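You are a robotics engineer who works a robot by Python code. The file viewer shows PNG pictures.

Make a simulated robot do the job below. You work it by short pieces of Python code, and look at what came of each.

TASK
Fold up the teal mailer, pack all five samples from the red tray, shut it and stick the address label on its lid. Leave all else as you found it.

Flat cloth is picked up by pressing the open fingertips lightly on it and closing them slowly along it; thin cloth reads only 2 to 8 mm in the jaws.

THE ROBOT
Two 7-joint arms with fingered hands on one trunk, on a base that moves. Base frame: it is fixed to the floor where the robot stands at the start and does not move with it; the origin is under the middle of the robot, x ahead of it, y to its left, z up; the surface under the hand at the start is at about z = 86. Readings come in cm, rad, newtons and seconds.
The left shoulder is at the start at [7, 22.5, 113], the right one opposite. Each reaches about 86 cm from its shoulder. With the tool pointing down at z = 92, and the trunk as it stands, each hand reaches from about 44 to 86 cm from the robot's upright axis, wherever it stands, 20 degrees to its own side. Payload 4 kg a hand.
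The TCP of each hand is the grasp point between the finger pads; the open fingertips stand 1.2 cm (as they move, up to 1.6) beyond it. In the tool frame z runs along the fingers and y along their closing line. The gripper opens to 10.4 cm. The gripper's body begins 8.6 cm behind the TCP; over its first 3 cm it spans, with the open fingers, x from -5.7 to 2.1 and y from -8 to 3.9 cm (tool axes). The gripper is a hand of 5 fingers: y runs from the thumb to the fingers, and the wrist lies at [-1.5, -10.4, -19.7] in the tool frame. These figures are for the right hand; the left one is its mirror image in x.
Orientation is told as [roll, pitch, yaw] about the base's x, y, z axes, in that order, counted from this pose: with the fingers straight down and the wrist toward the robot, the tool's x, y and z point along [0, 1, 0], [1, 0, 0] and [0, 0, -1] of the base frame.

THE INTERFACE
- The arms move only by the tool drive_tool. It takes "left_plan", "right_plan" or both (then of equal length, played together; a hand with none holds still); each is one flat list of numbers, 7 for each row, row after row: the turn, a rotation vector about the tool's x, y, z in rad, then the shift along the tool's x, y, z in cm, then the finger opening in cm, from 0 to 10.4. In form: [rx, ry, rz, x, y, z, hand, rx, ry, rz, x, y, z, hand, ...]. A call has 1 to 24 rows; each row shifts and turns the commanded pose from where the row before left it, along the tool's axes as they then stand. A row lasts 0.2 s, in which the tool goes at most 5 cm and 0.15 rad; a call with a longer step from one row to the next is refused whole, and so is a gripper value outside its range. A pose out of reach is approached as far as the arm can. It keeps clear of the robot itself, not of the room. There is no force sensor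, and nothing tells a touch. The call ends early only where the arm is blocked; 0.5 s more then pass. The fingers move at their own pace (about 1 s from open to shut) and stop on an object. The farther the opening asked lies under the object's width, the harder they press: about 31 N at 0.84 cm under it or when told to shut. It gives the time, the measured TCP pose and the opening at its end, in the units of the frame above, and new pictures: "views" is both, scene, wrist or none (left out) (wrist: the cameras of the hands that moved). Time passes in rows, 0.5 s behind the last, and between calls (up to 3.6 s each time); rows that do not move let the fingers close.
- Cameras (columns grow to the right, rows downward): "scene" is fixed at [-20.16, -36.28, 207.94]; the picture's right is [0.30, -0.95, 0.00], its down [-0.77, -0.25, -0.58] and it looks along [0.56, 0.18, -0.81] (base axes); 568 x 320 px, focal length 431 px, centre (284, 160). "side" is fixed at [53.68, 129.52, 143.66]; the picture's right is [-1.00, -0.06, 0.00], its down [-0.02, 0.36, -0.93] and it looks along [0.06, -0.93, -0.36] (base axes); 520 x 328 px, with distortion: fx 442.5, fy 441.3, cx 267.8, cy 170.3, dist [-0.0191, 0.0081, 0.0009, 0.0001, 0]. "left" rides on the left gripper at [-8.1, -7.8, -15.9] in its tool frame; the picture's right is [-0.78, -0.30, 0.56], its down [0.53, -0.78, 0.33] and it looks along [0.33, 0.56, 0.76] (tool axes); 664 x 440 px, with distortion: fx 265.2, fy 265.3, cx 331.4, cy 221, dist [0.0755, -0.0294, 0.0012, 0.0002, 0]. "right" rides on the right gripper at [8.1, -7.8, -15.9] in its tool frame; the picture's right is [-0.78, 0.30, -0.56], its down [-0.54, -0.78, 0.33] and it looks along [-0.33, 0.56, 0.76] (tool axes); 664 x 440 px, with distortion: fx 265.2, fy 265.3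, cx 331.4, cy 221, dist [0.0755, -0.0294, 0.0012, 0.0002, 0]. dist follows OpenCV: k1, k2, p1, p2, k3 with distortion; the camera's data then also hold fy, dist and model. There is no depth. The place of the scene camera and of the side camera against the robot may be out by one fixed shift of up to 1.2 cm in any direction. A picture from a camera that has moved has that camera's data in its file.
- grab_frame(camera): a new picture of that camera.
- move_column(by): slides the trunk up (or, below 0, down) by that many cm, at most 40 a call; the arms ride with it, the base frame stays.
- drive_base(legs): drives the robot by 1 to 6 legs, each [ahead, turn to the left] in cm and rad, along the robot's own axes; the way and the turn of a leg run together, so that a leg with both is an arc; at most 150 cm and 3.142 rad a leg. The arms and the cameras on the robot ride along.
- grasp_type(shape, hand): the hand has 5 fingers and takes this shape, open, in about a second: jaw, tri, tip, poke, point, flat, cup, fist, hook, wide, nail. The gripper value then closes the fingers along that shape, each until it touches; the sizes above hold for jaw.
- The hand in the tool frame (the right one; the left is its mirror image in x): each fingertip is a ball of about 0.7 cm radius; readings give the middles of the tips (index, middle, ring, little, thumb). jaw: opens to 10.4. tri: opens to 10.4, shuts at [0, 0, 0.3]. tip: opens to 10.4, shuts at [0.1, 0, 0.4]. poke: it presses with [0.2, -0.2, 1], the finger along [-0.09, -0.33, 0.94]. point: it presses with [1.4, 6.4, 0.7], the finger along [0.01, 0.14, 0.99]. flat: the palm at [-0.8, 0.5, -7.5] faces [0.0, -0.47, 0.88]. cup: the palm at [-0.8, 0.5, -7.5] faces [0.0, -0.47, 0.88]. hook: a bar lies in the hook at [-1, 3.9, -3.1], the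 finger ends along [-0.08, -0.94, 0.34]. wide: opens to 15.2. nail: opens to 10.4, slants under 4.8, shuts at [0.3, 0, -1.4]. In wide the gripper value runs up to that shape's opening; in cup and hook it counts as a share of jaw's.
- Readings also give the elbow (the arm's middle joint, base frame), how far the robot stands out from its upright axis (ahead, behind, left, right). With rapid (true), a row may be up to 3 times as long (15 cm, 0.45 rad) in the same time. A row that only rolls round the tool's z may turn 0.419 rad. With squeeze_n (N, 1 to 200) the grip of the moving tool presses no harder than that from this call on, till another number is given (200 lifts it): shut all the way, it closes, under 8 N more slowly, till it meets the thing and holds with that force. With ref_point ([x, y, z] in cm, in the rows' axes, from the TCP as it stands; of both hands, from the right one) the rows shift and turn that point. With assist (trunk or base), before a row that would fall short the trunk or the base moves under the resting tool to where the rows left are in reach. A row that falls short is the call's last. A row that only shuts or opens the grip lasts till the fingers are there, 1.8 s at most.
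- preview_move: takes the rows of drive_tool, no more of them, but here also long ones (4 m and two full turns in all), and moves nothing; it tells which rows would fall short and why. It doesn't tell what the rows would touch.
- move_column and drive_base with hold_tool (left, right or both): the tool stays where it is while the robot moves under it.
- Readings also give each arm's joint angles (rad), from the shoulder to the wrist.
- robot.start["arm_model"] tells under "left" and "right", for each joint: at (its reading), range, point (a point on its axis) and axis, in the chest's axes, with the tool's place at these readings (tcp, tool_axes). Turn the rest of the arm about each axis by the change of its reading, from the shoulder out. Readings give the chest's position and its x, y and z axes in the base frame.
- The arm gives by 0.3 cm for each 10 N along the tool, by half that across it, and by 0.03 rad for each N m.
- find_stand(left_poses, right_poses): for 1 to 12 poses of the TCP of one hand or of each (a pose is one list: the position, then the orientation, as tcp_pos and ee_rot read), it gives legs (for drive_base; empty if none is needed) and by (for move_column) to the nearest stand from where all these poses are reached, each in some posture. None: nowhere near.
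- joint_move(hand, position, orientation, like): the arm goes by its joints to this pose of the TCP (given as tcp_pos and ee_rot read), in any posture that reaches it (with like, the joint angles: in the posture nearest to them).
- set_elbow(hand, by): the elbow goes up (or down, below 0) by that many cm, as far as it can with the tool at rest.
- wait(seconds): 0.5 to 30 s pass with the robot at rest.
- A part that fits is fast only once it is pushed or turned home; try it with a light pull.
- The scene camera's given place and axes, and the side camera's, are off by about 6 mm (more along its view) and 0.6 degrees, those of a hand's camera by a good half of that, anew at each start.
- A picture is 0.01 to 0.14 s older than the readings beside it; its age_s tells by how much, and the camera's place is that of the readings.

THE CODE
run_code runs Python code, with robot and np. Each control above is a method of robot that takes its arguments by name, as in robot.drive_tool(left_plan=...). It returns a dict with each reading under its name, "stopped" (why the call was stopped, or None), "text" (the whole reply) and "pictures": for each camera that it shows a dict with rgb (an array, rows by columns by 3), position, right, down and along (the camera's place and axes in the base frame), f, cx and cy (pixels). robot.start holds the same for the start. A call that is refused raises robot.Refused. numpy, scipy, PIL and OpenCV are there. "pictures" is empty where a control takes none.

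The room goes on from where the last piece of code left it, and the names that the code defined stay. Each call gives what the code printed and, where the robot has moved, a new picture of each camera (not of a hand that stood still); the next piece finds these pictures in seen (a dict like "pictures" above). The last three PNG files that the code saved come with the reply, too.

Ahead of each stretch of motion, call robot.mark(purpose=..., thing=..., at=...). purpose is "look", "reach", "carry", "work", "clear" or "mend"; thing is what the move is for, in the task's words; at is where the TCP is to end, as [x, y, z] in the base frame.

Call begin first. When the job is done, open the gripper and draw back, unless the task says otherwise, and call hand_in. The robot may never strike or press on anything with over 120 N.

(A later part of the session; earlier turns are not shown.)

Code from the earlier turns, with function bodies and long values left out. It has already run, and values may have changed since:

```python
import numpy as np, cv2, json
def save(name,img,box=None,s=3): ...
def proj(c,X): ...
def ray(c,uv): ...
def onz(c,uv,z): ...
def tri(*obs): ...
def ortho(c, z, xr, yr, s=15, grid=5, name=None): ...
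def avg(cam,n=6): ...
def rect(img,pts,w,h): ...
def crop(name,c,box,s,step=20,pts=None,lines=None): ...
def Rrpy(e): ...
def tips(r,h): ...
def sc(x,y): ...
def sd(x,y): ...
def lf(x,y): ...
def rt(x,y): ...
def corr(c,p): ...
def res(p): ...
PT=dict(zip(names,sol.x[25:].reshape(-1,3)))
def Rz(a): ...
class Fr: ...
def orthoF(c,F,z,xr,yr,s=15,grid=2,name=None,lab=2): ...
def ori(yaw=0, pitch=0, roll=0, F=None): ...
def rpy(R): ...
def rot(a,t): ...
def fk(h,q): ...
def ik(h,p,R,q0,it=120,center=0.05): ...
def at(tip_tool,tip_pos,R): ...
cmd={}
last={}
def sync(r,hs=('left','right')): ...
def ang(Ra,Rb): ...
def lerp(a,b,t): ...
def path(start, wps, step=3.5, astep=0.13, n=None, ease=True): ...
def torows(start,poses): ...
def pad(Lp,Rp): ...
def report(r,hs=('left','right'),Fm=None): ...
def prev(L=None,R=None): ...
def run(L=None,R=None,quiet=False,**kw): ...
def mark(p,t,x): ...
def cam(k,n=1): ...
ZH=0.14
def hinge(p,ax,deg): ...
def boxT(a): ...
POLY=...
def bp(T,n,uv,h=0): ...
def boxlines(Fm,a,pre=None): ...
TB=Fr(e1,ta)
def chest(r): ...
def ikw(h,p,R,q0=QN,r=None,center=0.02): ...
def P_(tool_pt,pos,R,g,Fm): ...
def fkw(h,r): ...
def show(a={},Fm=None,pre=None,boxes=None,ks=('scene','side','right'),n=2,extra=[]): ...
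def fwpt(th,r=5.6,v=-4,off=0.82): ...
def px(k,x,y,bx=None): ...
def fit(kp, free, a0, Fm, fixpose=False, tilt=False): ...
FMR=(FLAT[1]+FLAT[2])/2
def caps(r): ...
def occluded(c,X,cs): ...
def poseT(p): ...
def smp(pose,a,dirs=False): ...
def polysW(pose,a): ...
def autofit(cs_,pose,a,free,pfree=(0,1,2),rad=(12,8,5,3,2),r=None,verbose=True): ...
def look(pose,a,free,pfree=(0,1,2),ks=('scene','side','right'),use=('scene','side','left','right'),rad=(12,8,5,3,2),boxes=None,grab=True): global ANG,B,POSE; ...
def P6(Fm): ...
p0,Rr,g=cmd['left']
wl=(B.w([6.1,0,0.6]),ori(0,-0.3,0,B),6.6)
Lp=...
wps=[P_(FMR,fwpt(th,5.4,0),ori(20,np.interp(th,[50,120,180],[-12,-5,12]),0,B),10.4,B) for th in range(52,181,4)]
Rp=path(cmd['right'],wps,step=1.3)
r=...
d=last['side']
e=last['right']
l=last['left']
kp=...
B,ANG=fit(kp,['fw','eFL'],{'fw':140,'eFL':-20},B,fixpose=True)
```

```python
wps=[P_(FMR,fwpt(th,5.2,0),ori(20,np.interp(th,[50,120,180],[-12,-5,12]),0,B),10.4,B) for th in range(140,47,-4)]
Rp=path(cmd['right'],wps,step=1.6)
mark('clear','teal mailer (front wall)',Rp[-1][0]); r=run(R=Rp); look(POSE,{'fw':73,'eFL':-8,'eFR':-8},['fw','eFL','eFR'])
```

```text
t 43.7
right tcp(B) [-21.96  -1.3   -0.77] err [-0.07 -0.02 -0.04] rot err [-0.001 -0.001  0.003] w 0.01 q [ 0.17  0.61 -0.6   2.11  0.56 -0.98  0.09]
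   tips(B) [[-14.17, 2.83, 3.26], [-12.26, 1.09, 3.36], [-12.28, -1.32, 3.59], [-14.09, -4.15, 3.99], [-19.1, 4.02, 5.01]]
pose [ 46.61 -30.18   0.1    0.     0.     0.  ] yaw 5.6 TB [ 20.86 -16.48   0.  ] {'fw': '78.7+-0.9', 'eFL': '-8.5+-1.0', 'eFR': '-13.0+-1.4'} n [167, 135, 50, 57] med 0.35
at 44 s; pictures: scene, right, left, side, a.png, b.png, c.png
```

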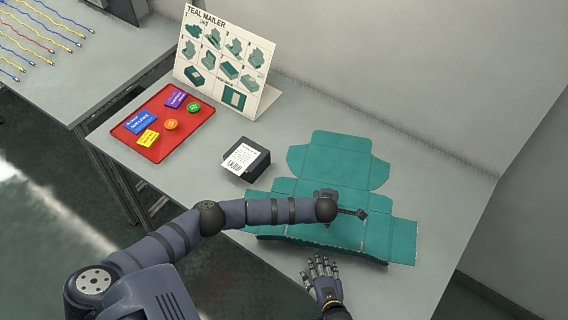

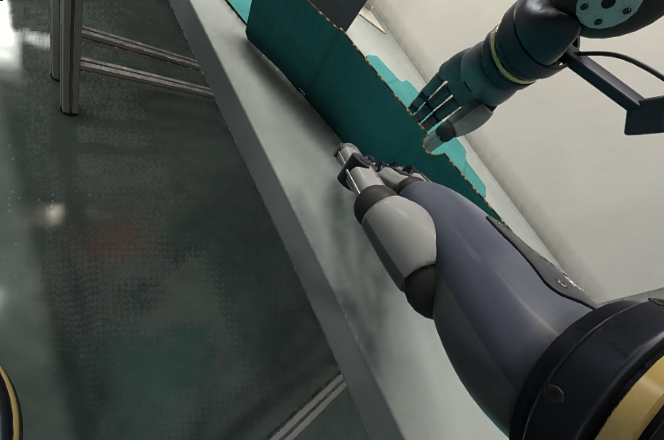

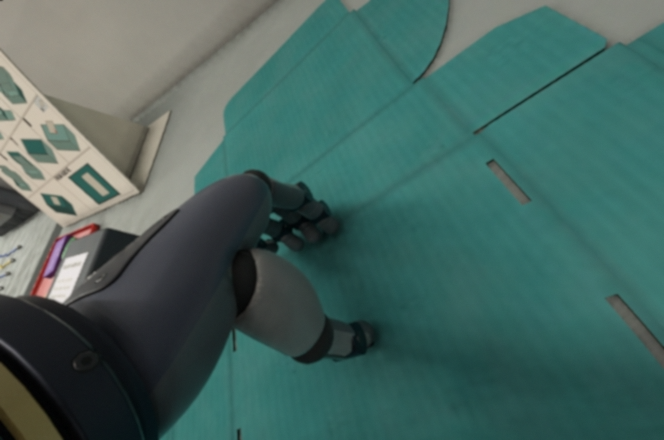

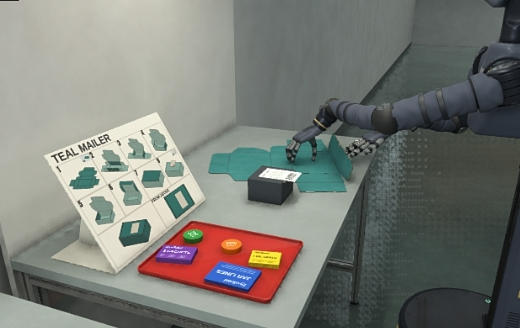

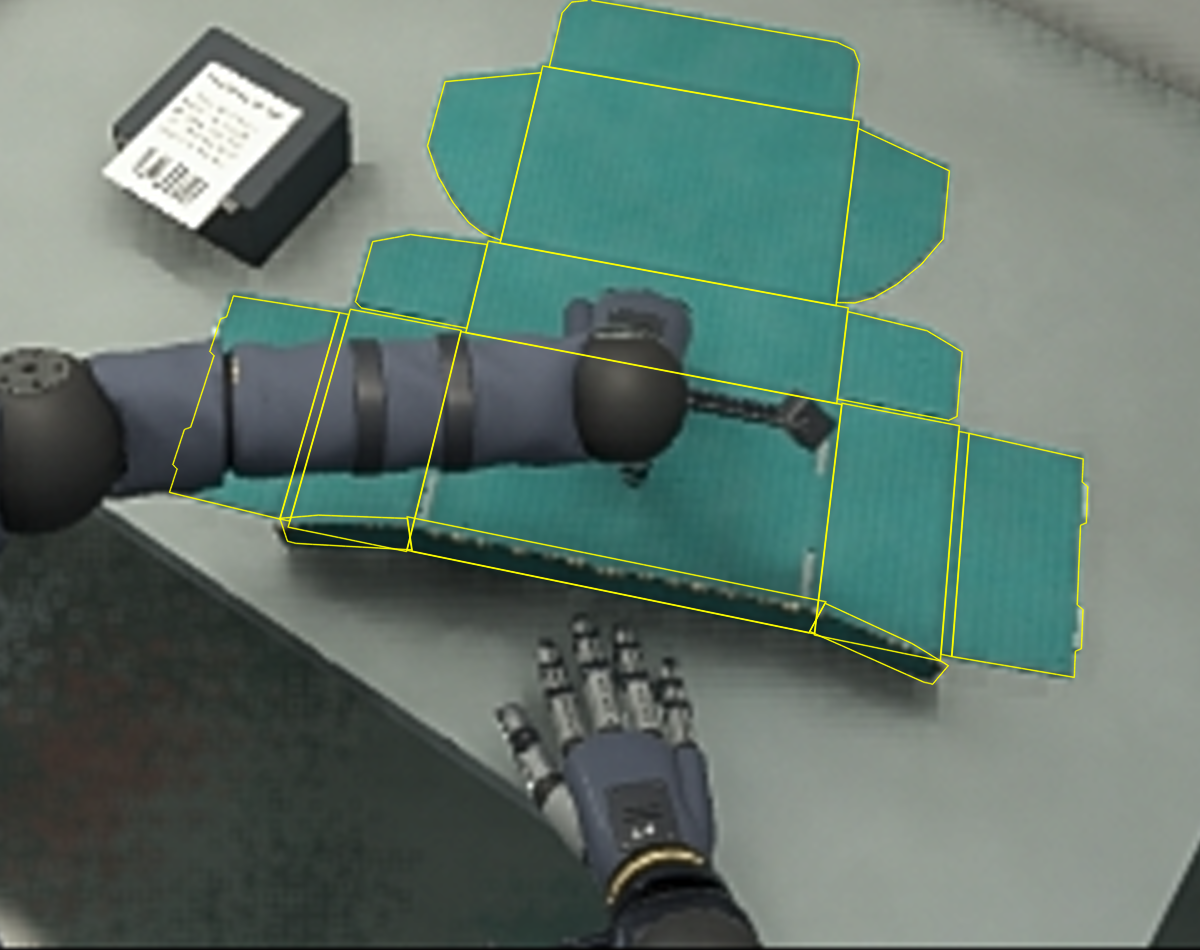

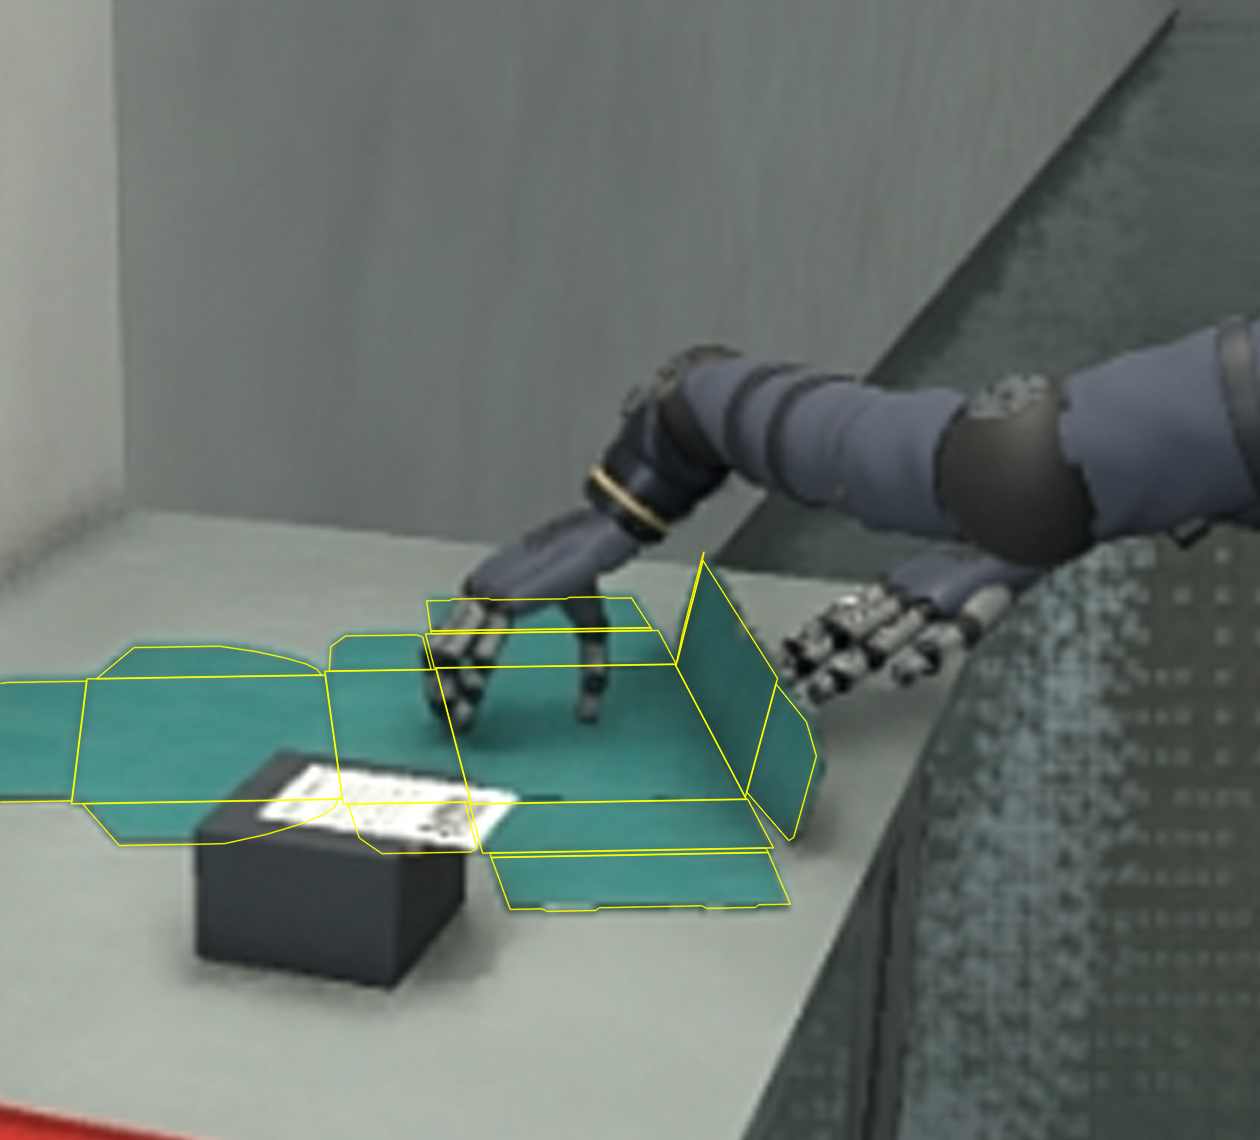

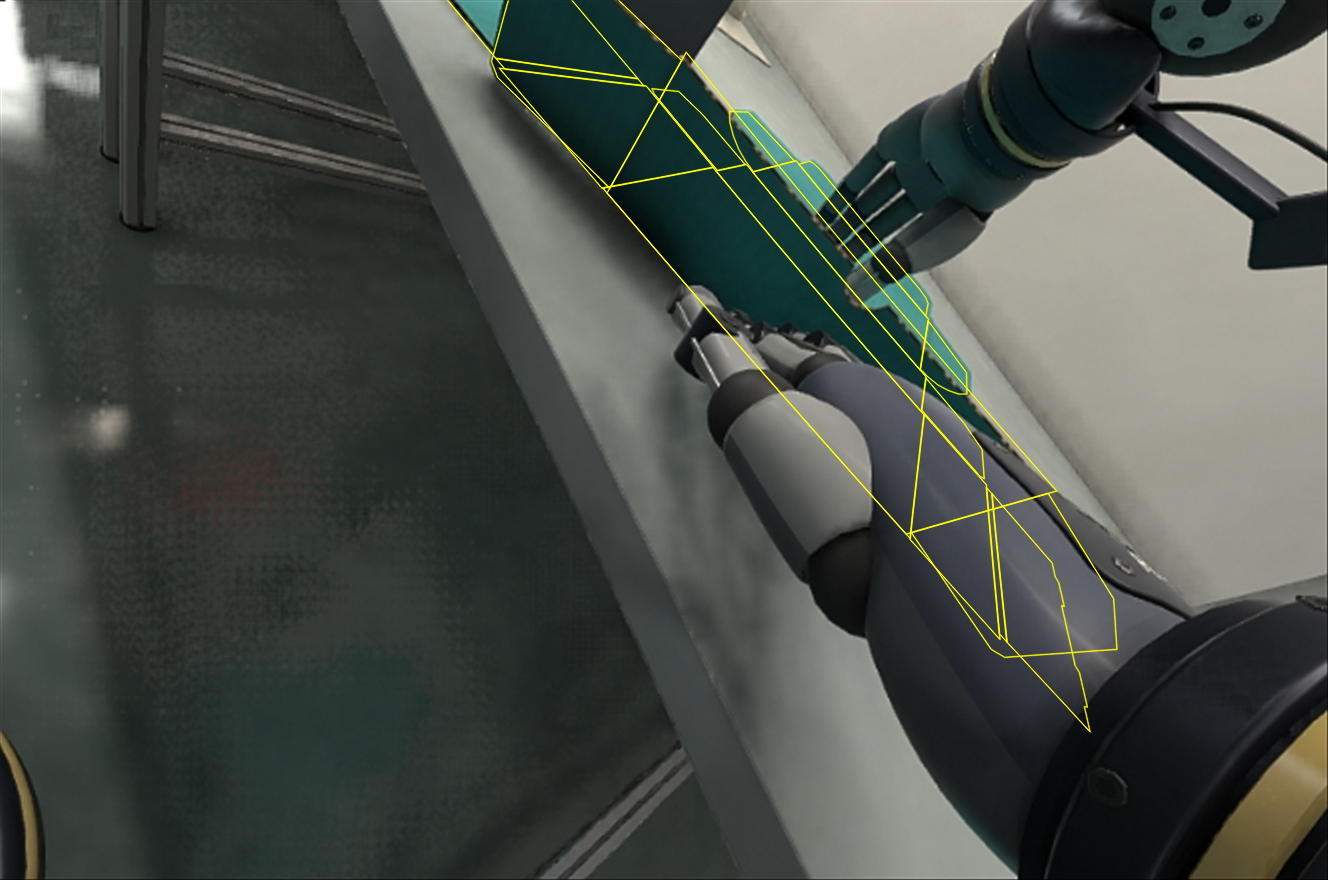

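```python
FLAT=np.array([[1.1,9.3,-2.1],[-1.0,10.5,-1.8],[-3.15,9.75,-2.3],[-5.5,7.5,-3.45],[4.0,5.6,-4.7]]); FM=FLAT[1]
def jawtips(g):
    y=g/2+.72; return np.array([[.6,y,.37],[-1.1,y,.4],[-2.72,y+.07,0],[-4.25,y+(.25 if g<7 else -.1),-1.2-.06*g],[0,-y-.05,.27]])
KN=np.array([[1.0,2.5,-8.0],[-.9,2.7,-8.3],[-2.8,2.4,-8.2],[-4.7,1.6,-8.4]]); FLN=[9.3,10.2,9.6,7.8]
def elbowpt(a,b,l1,l2,side):
    d=np.linalg.norm(b-a); e=(b-a)/d
    if d>=l1+l2: return a+e*d*l1/(l1+l2)
    x=(l1*l1-l2*l2+d*d)/(2*d); n=np.array(side,float); n-=e*(n@e); n/=np.linalg.norm(n); return a+e*x+n*np.sqrt(max(0,l1*l1-x*x))
def handsph(h,shape,g):
    T5=FLAT if shape=='flat' else jawtips(g); S_=[]
    def seg(n,a,b,r0,r1):
        a=np.array(a,float);b=np.array(b,float);k=max(2,int(np.linalg.norm(b-a)/.7)+1)
        for t in np.linspace(0,1,k): S_.append((n,a+(b-a)*t,r0+(r1-r0)*t))
    for i,n in enumerate(['idx','mid','ring','lit']):
        pip=elbowpt(KN[i],T5[i],FLN[i]*.5,FLN[i]*.5,[0,1,-.3]); seg(n,pip,T5[i],.85,.7); seg(n+'P',KN[i],pip,1.0,.85)
        seg('palm',[KN[i][0]*.6-.7,-4.8,-12],KN[i],2.0,1.2)
    tb=np.array([1.0,-3.8,-9.0]); m=elbowpt(tb,T5[4],4.1,5.6,[1,-.3,0] if shape=='flat' else [0,-1,0])
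    seg('th',m,T5[4],1.0,.75); seg('thB',tb,m,1.6,1.1)
    seg('wrist',[-1.5,-6.2,-13.8],[-1.5,-10.4,-19.7],3.7,4.3); seg('cam',[-1.5,-8.5,-17],[8.4,-8.4,-16.7],1,1); S_.append(('cam',np.array([8.4,-8.4,-16.7]),2.4))
    N=np.array([s[0] for s in S_]); X=np.array([s[1] for s in S_]); rr=np.array([s[2] for s in S_])
    if h=='left': X=X*[-1,1,1]
    return N,X,rr
def polydist(X,T,pl):
    Q=(X-T[:3,3])@T[:3,:3]; pl=np.array(pl,float); a=pl; b=np.roll(pl,-1,0); e=b-a
    t=np.clip(((Q[:,None,:2]-a)*e).sum(2)/(e*e).sum(1),0,1); d=np.linalg.norm(Q[:,None,:2]-a-t[...,None]*e,axis=2).min(1)
    y=Q[:,1:2]; cr=((a[:,1]>y)!=(b[:,1]>y))&(Q[:,0:1]<a[:,0]+(y-a[:,1])*e[:,0]/(e[:,1]+1e-12)); d[cr.sum(1)%2==1]=0
    return np.hypot(d,Q[:,2]-ZH)-.12
DISP=Fr([(PT['dispFRb'][0]+PT['dispBLt'][0])/2,(PT['dispFRb'][1]+PT['dispBLt'][1])/2,86],np.radians(-17.3))
def clear(h,shape,w,pose,a,thr=0.8):
    N,X,rr=handsph(h,shape,w[2]); X=w[0]+X@w[1].T; T=boxT(a); P=poseT(pose); out={}
    D={n:polydist(X,P@T[n],pl)-rr for n,pl in POLY.items()}
    Q=TB.l(X); D['table']=np.linalg.norm(np.stack([np.maximum(-Q[:,0],0),np.maximum(-55.6-Q[:,1],0),np.maximum(Q[:,2],0)],1),axis=1)-rr
    Q=DISP.l(X); D['disp']=np.linalg.norm(np.maximum(np.abs(Q-[-1.7,0,3.8])-[7.3,6,3.8],0),axis=1)-rr
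    for n,d in D.items():
        i=np.argmin(d)
        if d[i]<thr: out[n]='%s %.1f'%(N[i],d[i])
    return out
def handhand(wl,sl,wr,sr):
    N,X,rr=handsph('left',sl,wl[2]); X=wl[0]+X@wl[1].T; N2,Y,r2=handsph('right',sr,wr[2]); Y=wr[0]+Y@wr[1].T
    D=np.linalg.norm(X[:,None]-Y,axis=2)-rr[:,None]-r2; i,j=np.unravel_index(np.argmin(D),D.shape); return '%s/%s %.1f'%(N[i],N2[j],D[i,j])
SH={'left':'jaw','right':'flat'}
def check(L=None,R=None,pose=None,a=None,thr=.8):
    L,R=pad(L,R); n=len(L or R); pose=POSE if pose is None else pose; a=a or ANG
    for i in range(n):
        ai=a[min(i,len(a)-1)] if isinstance(a,list) else a; pi=pose[min(i,len(pose)-1)] if isinstance(pose,list) else pose
        wl=L[i] if L else cmd['left']; wr=R[i] if R else cmd['right']
        print(i,'L',clear('left',SH['left'],wl,pi,ai,thr) if (L or isinstance(a,list)) else '','R',clear('right',SH['right'],wr,pi,ai,thr) if (R or isinstance(a,list)) else '',handhand(wl,SH['left'],wr,SH['right']))
B1=Fr(TB.w([4.6,-18.8,0]),np.radians(-17.25)); print(TB.l(last['r']['chest position']))
ANG.update(fw=77.5,eFL=-11,eFR=-11)
pin=bp(boxT(ANG),'fw',(-8.17-4.8,0)); print(pin)
Rpin=ori(0,-12,0,B)
p0,Rr,g=cmd['left']
wpin=(B.w(pin)-Rpin@[0,0,.3],Rpin,3.5)
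Lp=path(cmd['left'],[(B.w([3.5,0,4]),Rr,6.6),(B.w([1,0,8.5]),Rr,6),(B.w([-4,0,10.3]),ori(0,-6,0,B),5),(wpin[0]-Rpin@[0,0,4.6],Rpin,4),wpin],step=2.6)
wait_=P_(FM,[15,-27,7],ori(75,-10,0,B1),10.4,B1)
Rp=path(cmd['right'],[P_(FM,[-14.5,-10,5],ori(30,-14,0,B),10.4,B),P_(FM,[-14.5,-22,8],ori(42,-14,0,B),10.4,B),P_(FM,[-10,-27,9],ori(48,-12,0,B),10.4,B),wait_],step=4)
check(Lp,Rp); prev(Lp,Rp)
```

```text
[-44.095 -18.172  36.99 ]
[-9.209  0.     4.826]
0 L {'base': 'mid 0.5', 'bw': 'mid 0.6', 'table': 'mid 0.8'} R {} thB/mid 9.7
1 L {} R {} th/mid 11.0
2 L {} R {} th/mid 12.3
3 L {} R {} th/mid 14.2
4 L {} R {} th/mid 15.0
5 L {} R {} cam/idx 16.3
6 L {} R {} cam/idx 16.6
7 L {} R {} cam/th 17.6
8 L {} R {} cam/th 18.5
9 L {} R {} cam/th 19.1
10 L {} R {} cam/th 18.9
PREVIEW(11 rows): every row is in reach
left fingertips at the last pose, as now bent (base frame): [[41.5, -31.3, 91.7], [41.5, -29.6, 91.7], [41.1, -28.1, 92.1], [40.9, -26.5, 93.4], [33.5, -31.5, 90.1]]
right fingertips at the last pose, as now bent (base frame): [[34.3, -57.6, 93.1], [36.9, -57.8, 93.2], [38.3, -59.7, 93.5], [38.7, -63.0, 93.9], [29.7, -59.6, 95.0]]
at 44 s; pictures: scene, side
```

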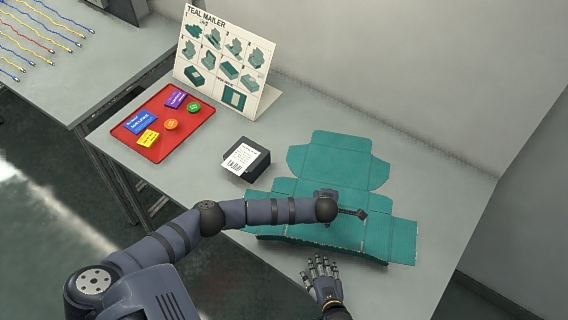

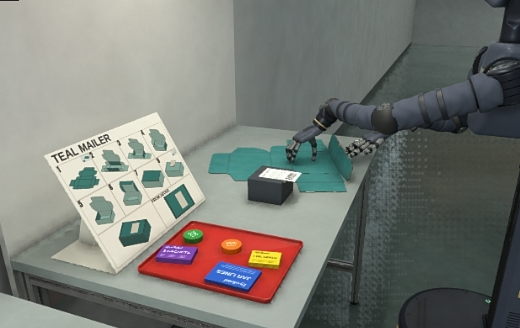

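```python
mark('reach','teal mailer (front wall)',wpin[0])
Lp,Rp=pad(Lp,Rp)
r=run(L=Lp,R=Rp,quiet=True)
r=run(L=[(wpin[0],wpin[1],0.0)]); print(r['left_fingertips'])
look(POSE,ANG,['fw','eFL','eFR'],ks=('scene','side','left'))
```

```text
t 49.0
left tcp(B) [-9.32 -0.07  5.12] err [-0.05 -0.07  0.  ] rot err [ 0.002  0.    -0.002] w 0.0 q [ 1.11  0.08 -1.49  1.55  0.27 -1.77  1.72]
   tips(B) [[-8.95, -0.66, 4.82], [-8.96, 0.82, 4.84], [-9.09, 2.75, 5.03], [-9.31, 4.23, 6.36], [-10.2, -0.16, 4.79]]
[[-0.59, 0.3, 0.37], [0.89, 0.3, 0.35], [2.82, 0.2, 0.14], [4.31, 0.26, -1.2], [-0.09, -0.93, 0.14]]
pose [ 46.46 -29.93   0.13   0.     0.     0.  ] yaw 7.5 TB [ 20.64 -16.29   0.  ] {'fw': '77.4+-1.6', 'eFL': '-10.1+-1.7', 'eFR': '-10.6+-0.9'} n [133, 128, 88, 110] med 0.34
at 49 s; pictures: scene, right, left, side, a.png, b.png, c.png
```

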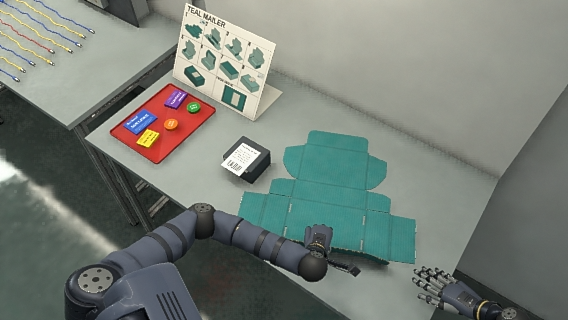

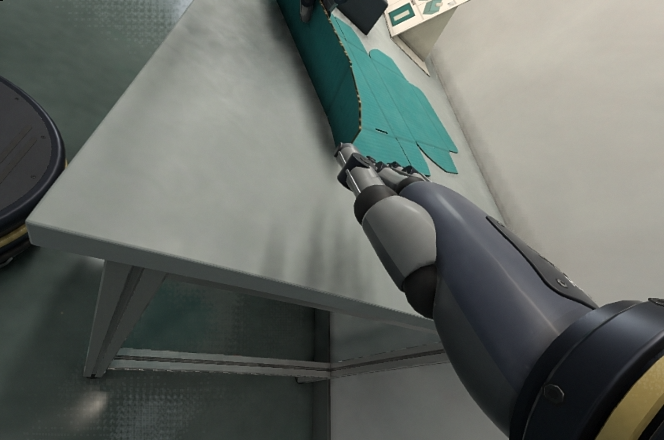

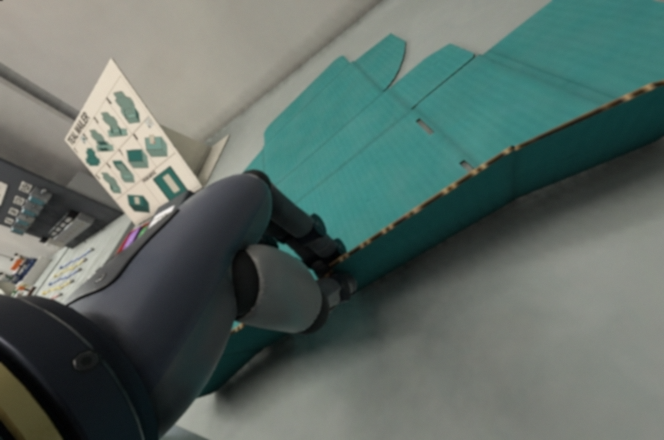

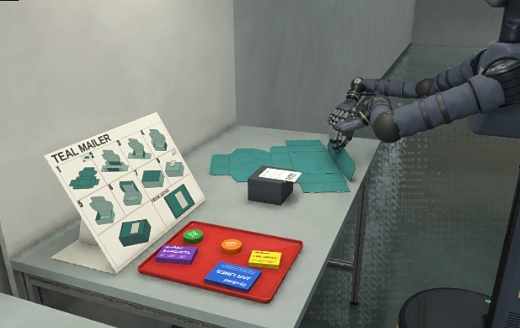

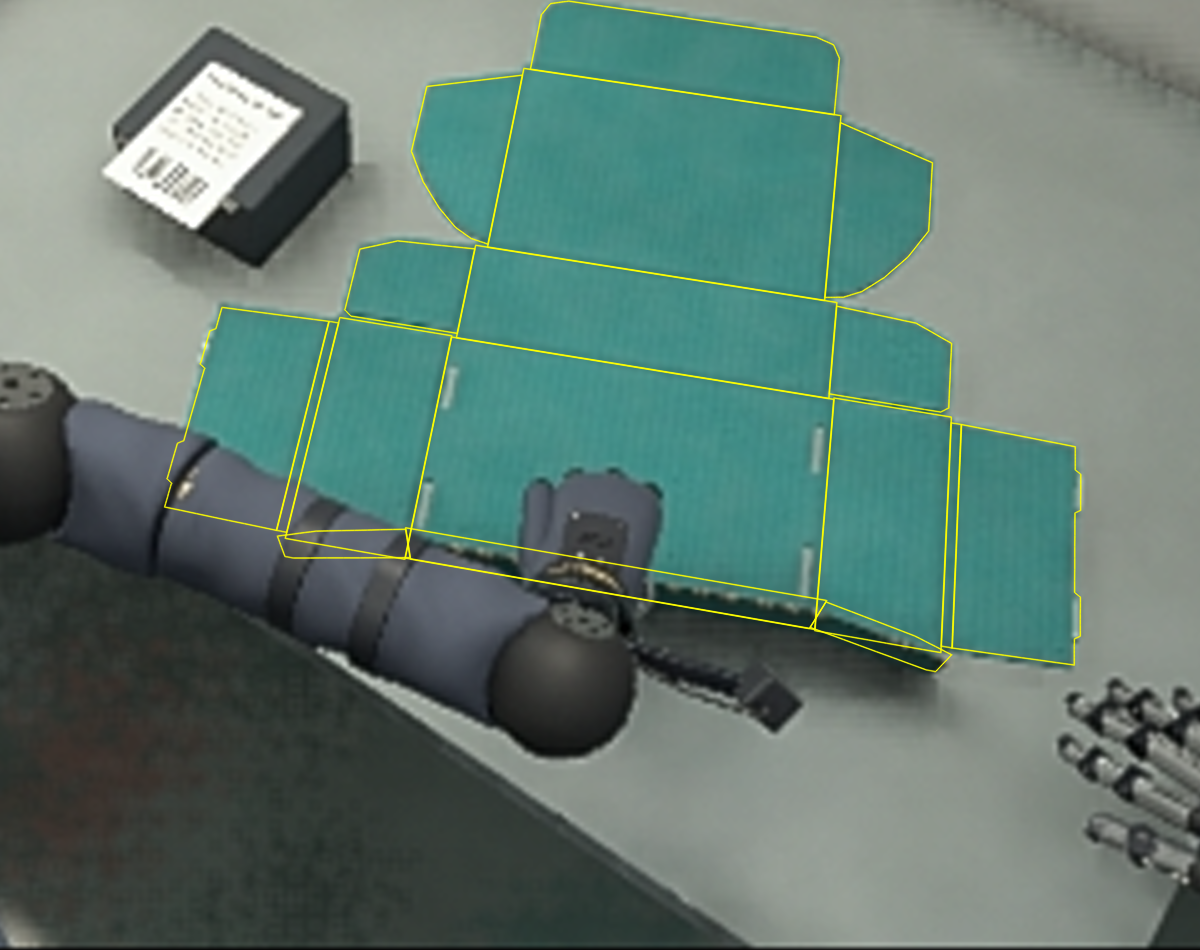

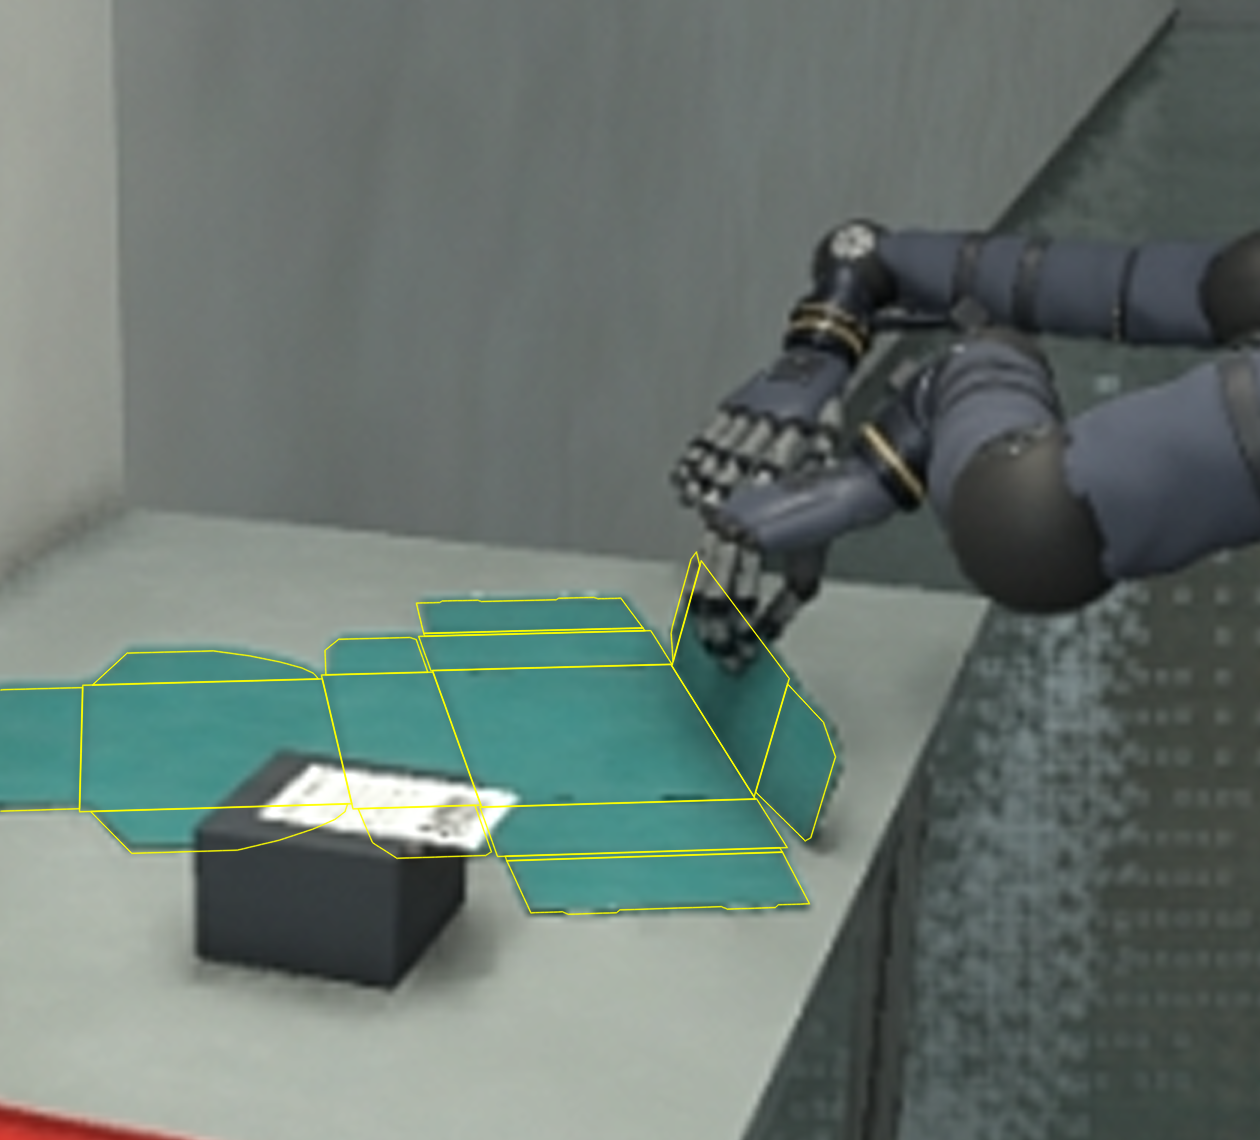

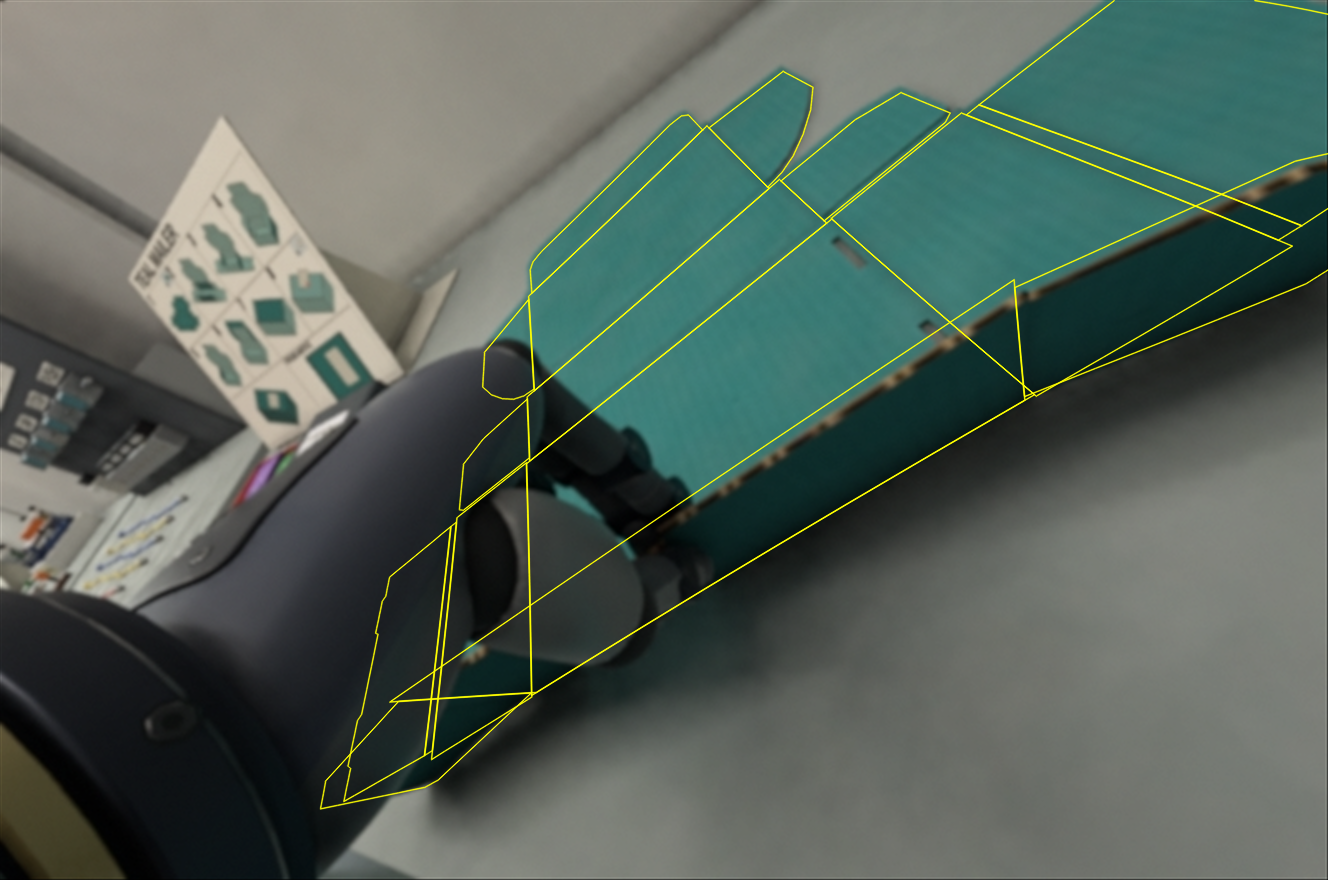

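```python
def Tof(w): T=np.eye(4); T[:3,:3]=w[1]; T[:3,3]=w[0]; return T
GR=np.linalg.inv(poseT(POSE))@Tof(cmd['left'])   # hand in the blank's frame
def liftpose(Fm,deg,upiv=38.7):
    t=np.radians(deg); o=Fm.w([upiv-upiv*np.cos(t),0,upiv*np.sin(t)]); return np.array([o[0],o[1],Fm.a,o[2]-86,t,0])
def held(pose,g=0.0): T=poseT(pose)@GR; return (T[:3,3],T[:3,:3],g)
pa=POSE.copy(); pm=liftpose(B1,2); pb=liftpose(B1,9.5)
Lp=path(cmd['left'],[held(liftpose(B,0.8)),held((liftpose(B,1.5)+pm)/2),held(pm*.8+pb*.2),held(pb)],step=2.0,astep=.06)
print(clear('right','flat',cmd['right'],pb,ANG,3),clear('right','flat',cmd['right'],pm,ANG,3))
if prev(L=Lp):
    mark('carry','teal mailer (to the table edge, front lifted)',Lp[-1][0]); r=run(L=Lp)
    look(pb,{**ANG,'fw':75},['fw','bw','lid','tuck'],pfree=range(6))
```

```text
{} {}
PREVIEW(13 rows): every row is in reach
left fingertips at the last pose, as now bent (base frame): [[23.2, -26.0, 98.6], [23.8, -24.4, 98.7], [24.2, -22.8, 98.9], [24.7, -21.3, 100.2], [22.3, -25.1, 98.8]]
t 52.3
left tcp(B) [-22.58   7.71  13.03] err [-0.04  0.02  0.08] rot err [-0.004  0.     0.005] w 0.0 q [ 1.23  0.29 -1.46  2.23  0.6  -1.89  1.65]
   tips(B) [[-22.51, 6.97, 12.58], [-21.89, 8.78, 12.75], [-21.5, 10.18, 13.19], [-20.48, 11.49, 14.2], [-23.28, 7.97, 12.76]]
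pose [ 30.48 -25.98  -0.13   6.09   0.21   0.01] yaw -7.2 TB [  4.21 -17.27   0.  ] {'fw': '-69.1+-1.9', 'bw': '3.6+-1.4', 'lid': '0.2+-1.4', 'tuck': '0.8+-1.2'} n [99, 98, 60, 64] med 0.25
at 52 s; pictures: scene, left, side, a.png, b.png, c.png
```

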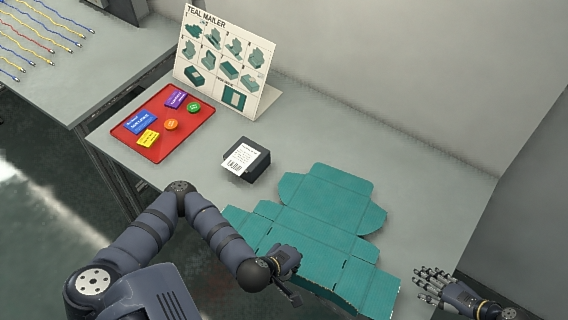

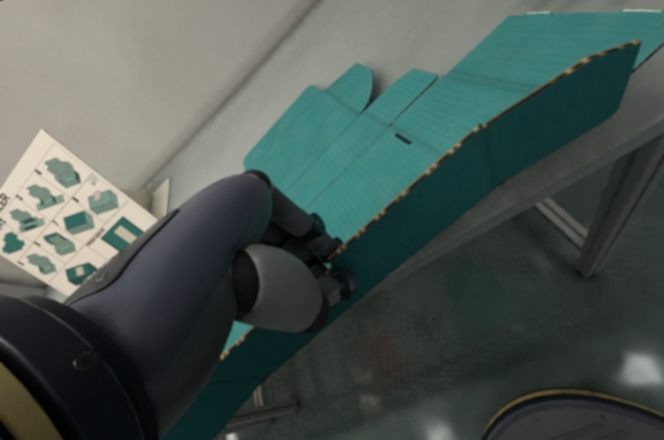

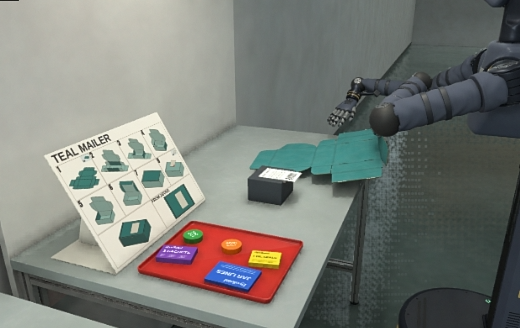

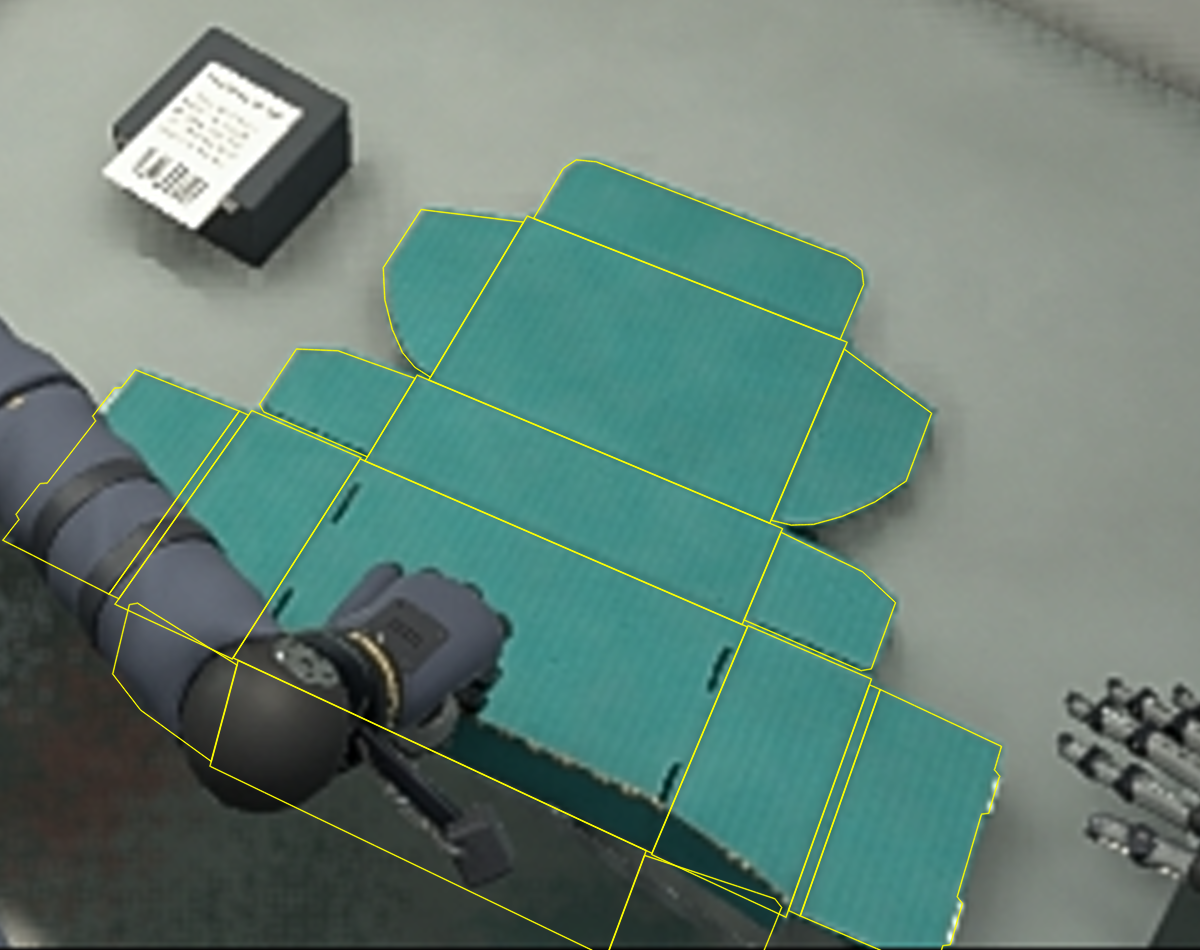

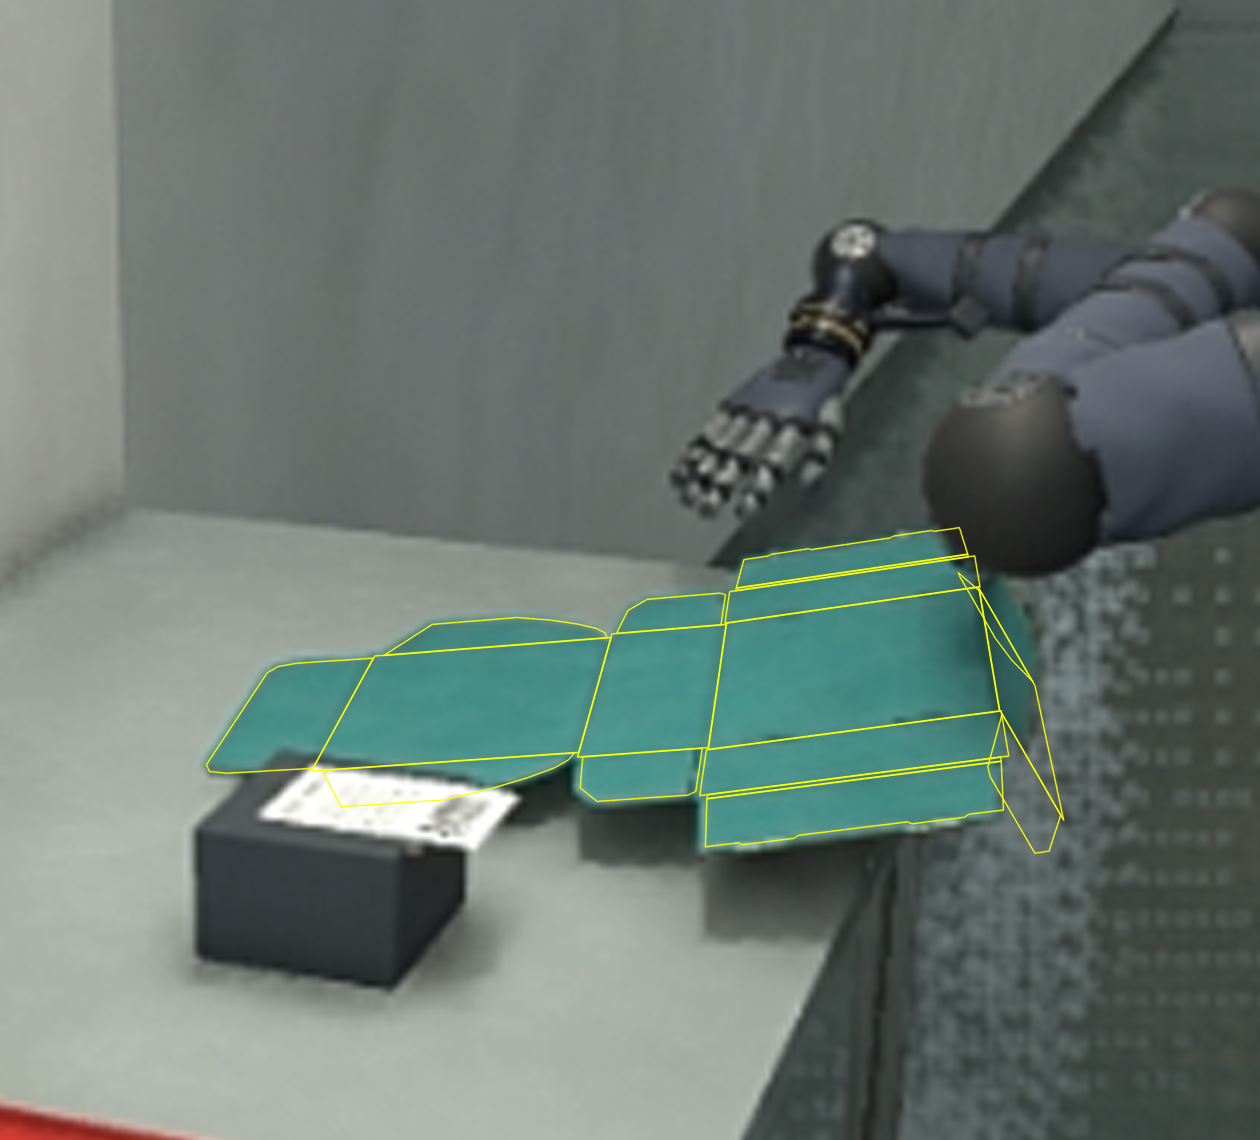

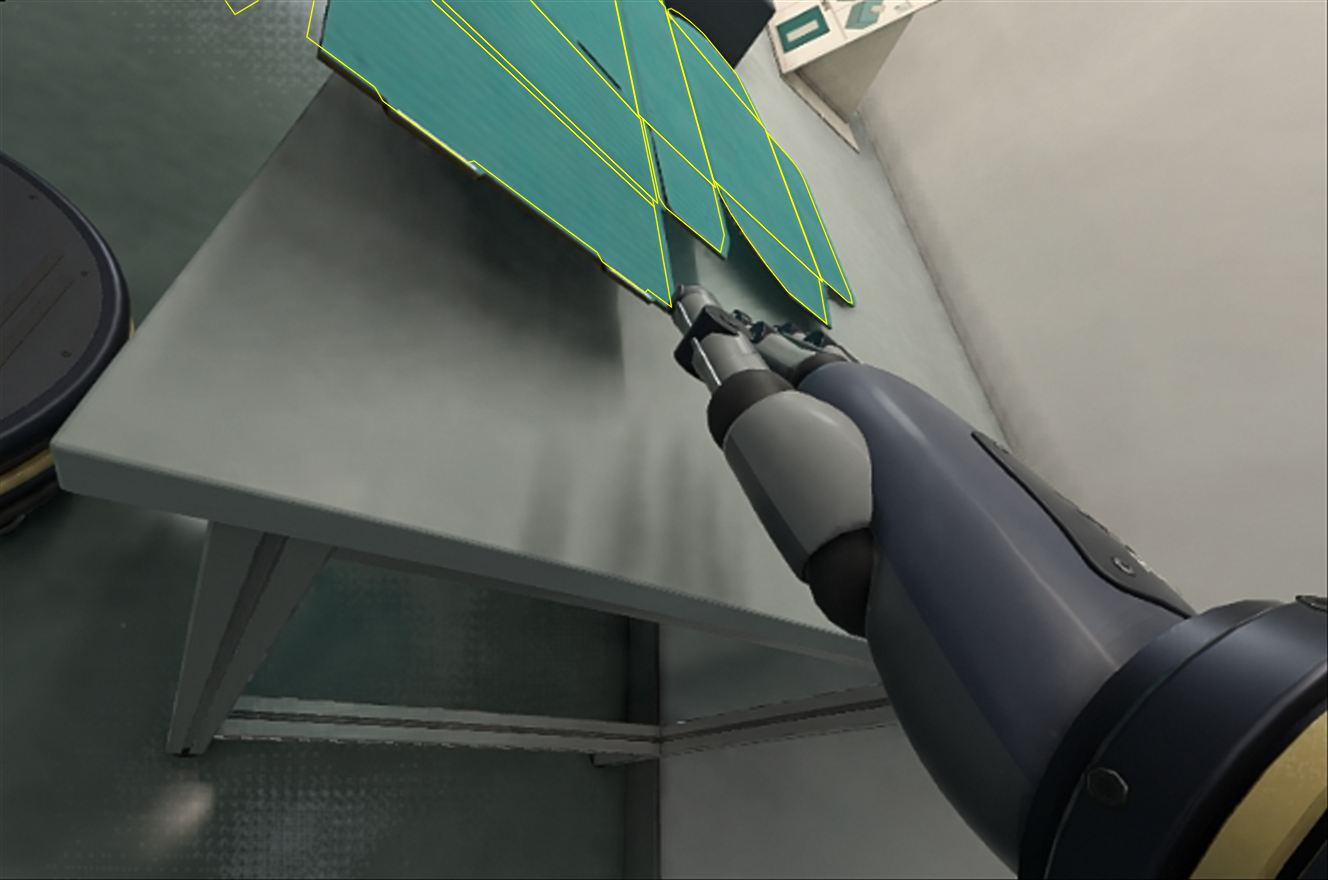

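```python
ANG.update(fw=75,eFL=-11,eFR=-11)
p0,Rr,g=cmd['left']; wl=(p0+TB.R@[0.3,0,0.3],Rz(np.radians(-10.8))@Rr,0.0)
Lp=path(cmd['left'],[wl],astep=.05)
Rp=path(cmd['right'],[P_(FM,[21.5,-24,1.6],ori(72,-16,0,B1),10.4,B1)],step=2.5)
if prev(Lp,Rp):
    mark('carry','teal mailer (square it to the table edge)',wl[0]); r=run(L=Lp,R=Rp)
    o=B1.w([-0.3,0,0]); look([o[0],o[1],B1.a,6.3,0.21,0.01],ANG,['bw','lid'],pfree=range(6))
```

```text
PREVIEW(5 rows): right hand would fall short: row 4, 5 (row 4: the arm is stretched; short by 1.3 cm and 0.017 rad; the last pose is in reach with the trunk moved by -5.0 cm; with assist the robot looks for a place from which the rows are in reach)
left fingertips at the last pose, as now bent (base frame): [[23.5, -26.1, 98.9], [24.3, -24.4, 99.0], [24.7, -23.0, 99.4], [25.7, -21.7, 100.5], [22.7, -25.1, 99.1]]
right fingertips at the last pose, as now bent (base frame): [[41.5, -56.5, 87.6], [44.0, -56.9, 87.8], [45.3, -58.8, 88.0], [45.6, -62.2, 88.2], [36.6, -58.4, 89.0]]
at 52 s; pictures: scene, side
```

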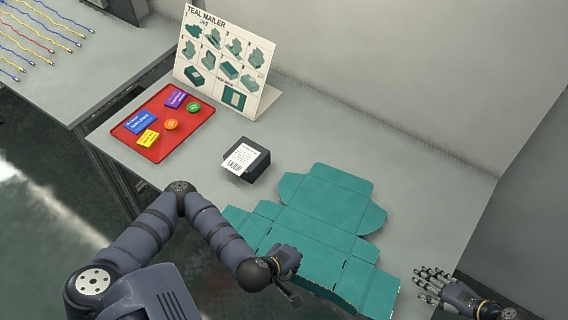

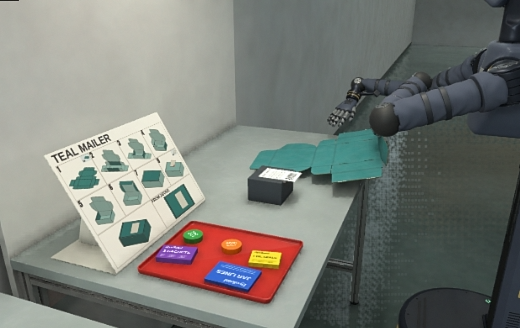

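```python
o=B1.w([-0.3,0,0]); pg=[o[0],o[1],B1.a,6.3,0.21,0.01]
for u,yaw,pit in [(21,64,-16),(20.5,68,-16),(20.5,68,-12),(20,70,-12)]:
    for v in (-20.5,-17,-14):
        w=P_(FM,[u,v,1.0],ori(yaw,pit,0,B1),10.4,B1); q,e,m,el=ikw('right',w[0],w[1])
        print(u,yaw,pit,v,'err %.1f j4 %.2f'%(e,q[3]),clear('right','flat',w,pg,{**ANG,'bw':3.6},.6))
```

```text
21 64 -16 -20.5 err 0.0 j4 0.76 {'table': 'idx 0.3'}
21 64 -16 -17 err 0.0 j4 0.87 {'eBR': 'th 0.5', 'dR': 'mid 0.4', 'table': 'idx 0.3'}
21 64 -16 -14 err 0.0 j4 0.94 {'eBR': 'th -0.2', 'dR': 'mid -0.8', 'table': 'idx 0.3'}
20.5 68 -16 -20.5 err 0.0 j4 0.63 {'table': 'idx 0.3'}
20.5 68 -16 -17 err 0.0 j4 0.76 {'eBR': 'th 0.5', 'dR': 'ring 0.4', 'table': 'idx 0.3'}
20.5 68 -16 -14 err 0.0 j4 0.84 {'eBR': 'th -0.1', 'dR': 'ring -0.9', 'table': 'idx 0.3'}
20.5 68 -12 -20.5 err 0.0 j4 0.71 {'table': 'mid 0.3'}
20.5 68 -12 -17 err 0.0 j4 0.82 {'eBR': 'th 0.1', 'dR': 'ring 0.4', 'table': 'mid 0.3'}
20.5 68 -12 -14 err 0.0 j4 0.89 {'eBR': 'th -0.6', 'dR': 'mid -0.7', 'table': 'mid 0.3'}
20 70 -12 -20.5 err 0.0 j4 0.67 {'table': 'mid 0.3'}
20 70 -12 -17 err 0.0 j4 0.79 {'eBR': 'th 0.1', 'dR': 'ring 0.4', 'table': 'mid 0.3'}
20 70 -12 -14 err 0.0 j4 0.86 {'eBR': 'th -0.6', 'dR': 'ring -0.7', 'table': 'mid 0.3'}
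at 52 s; pictures: none, as the robot has not moved
```

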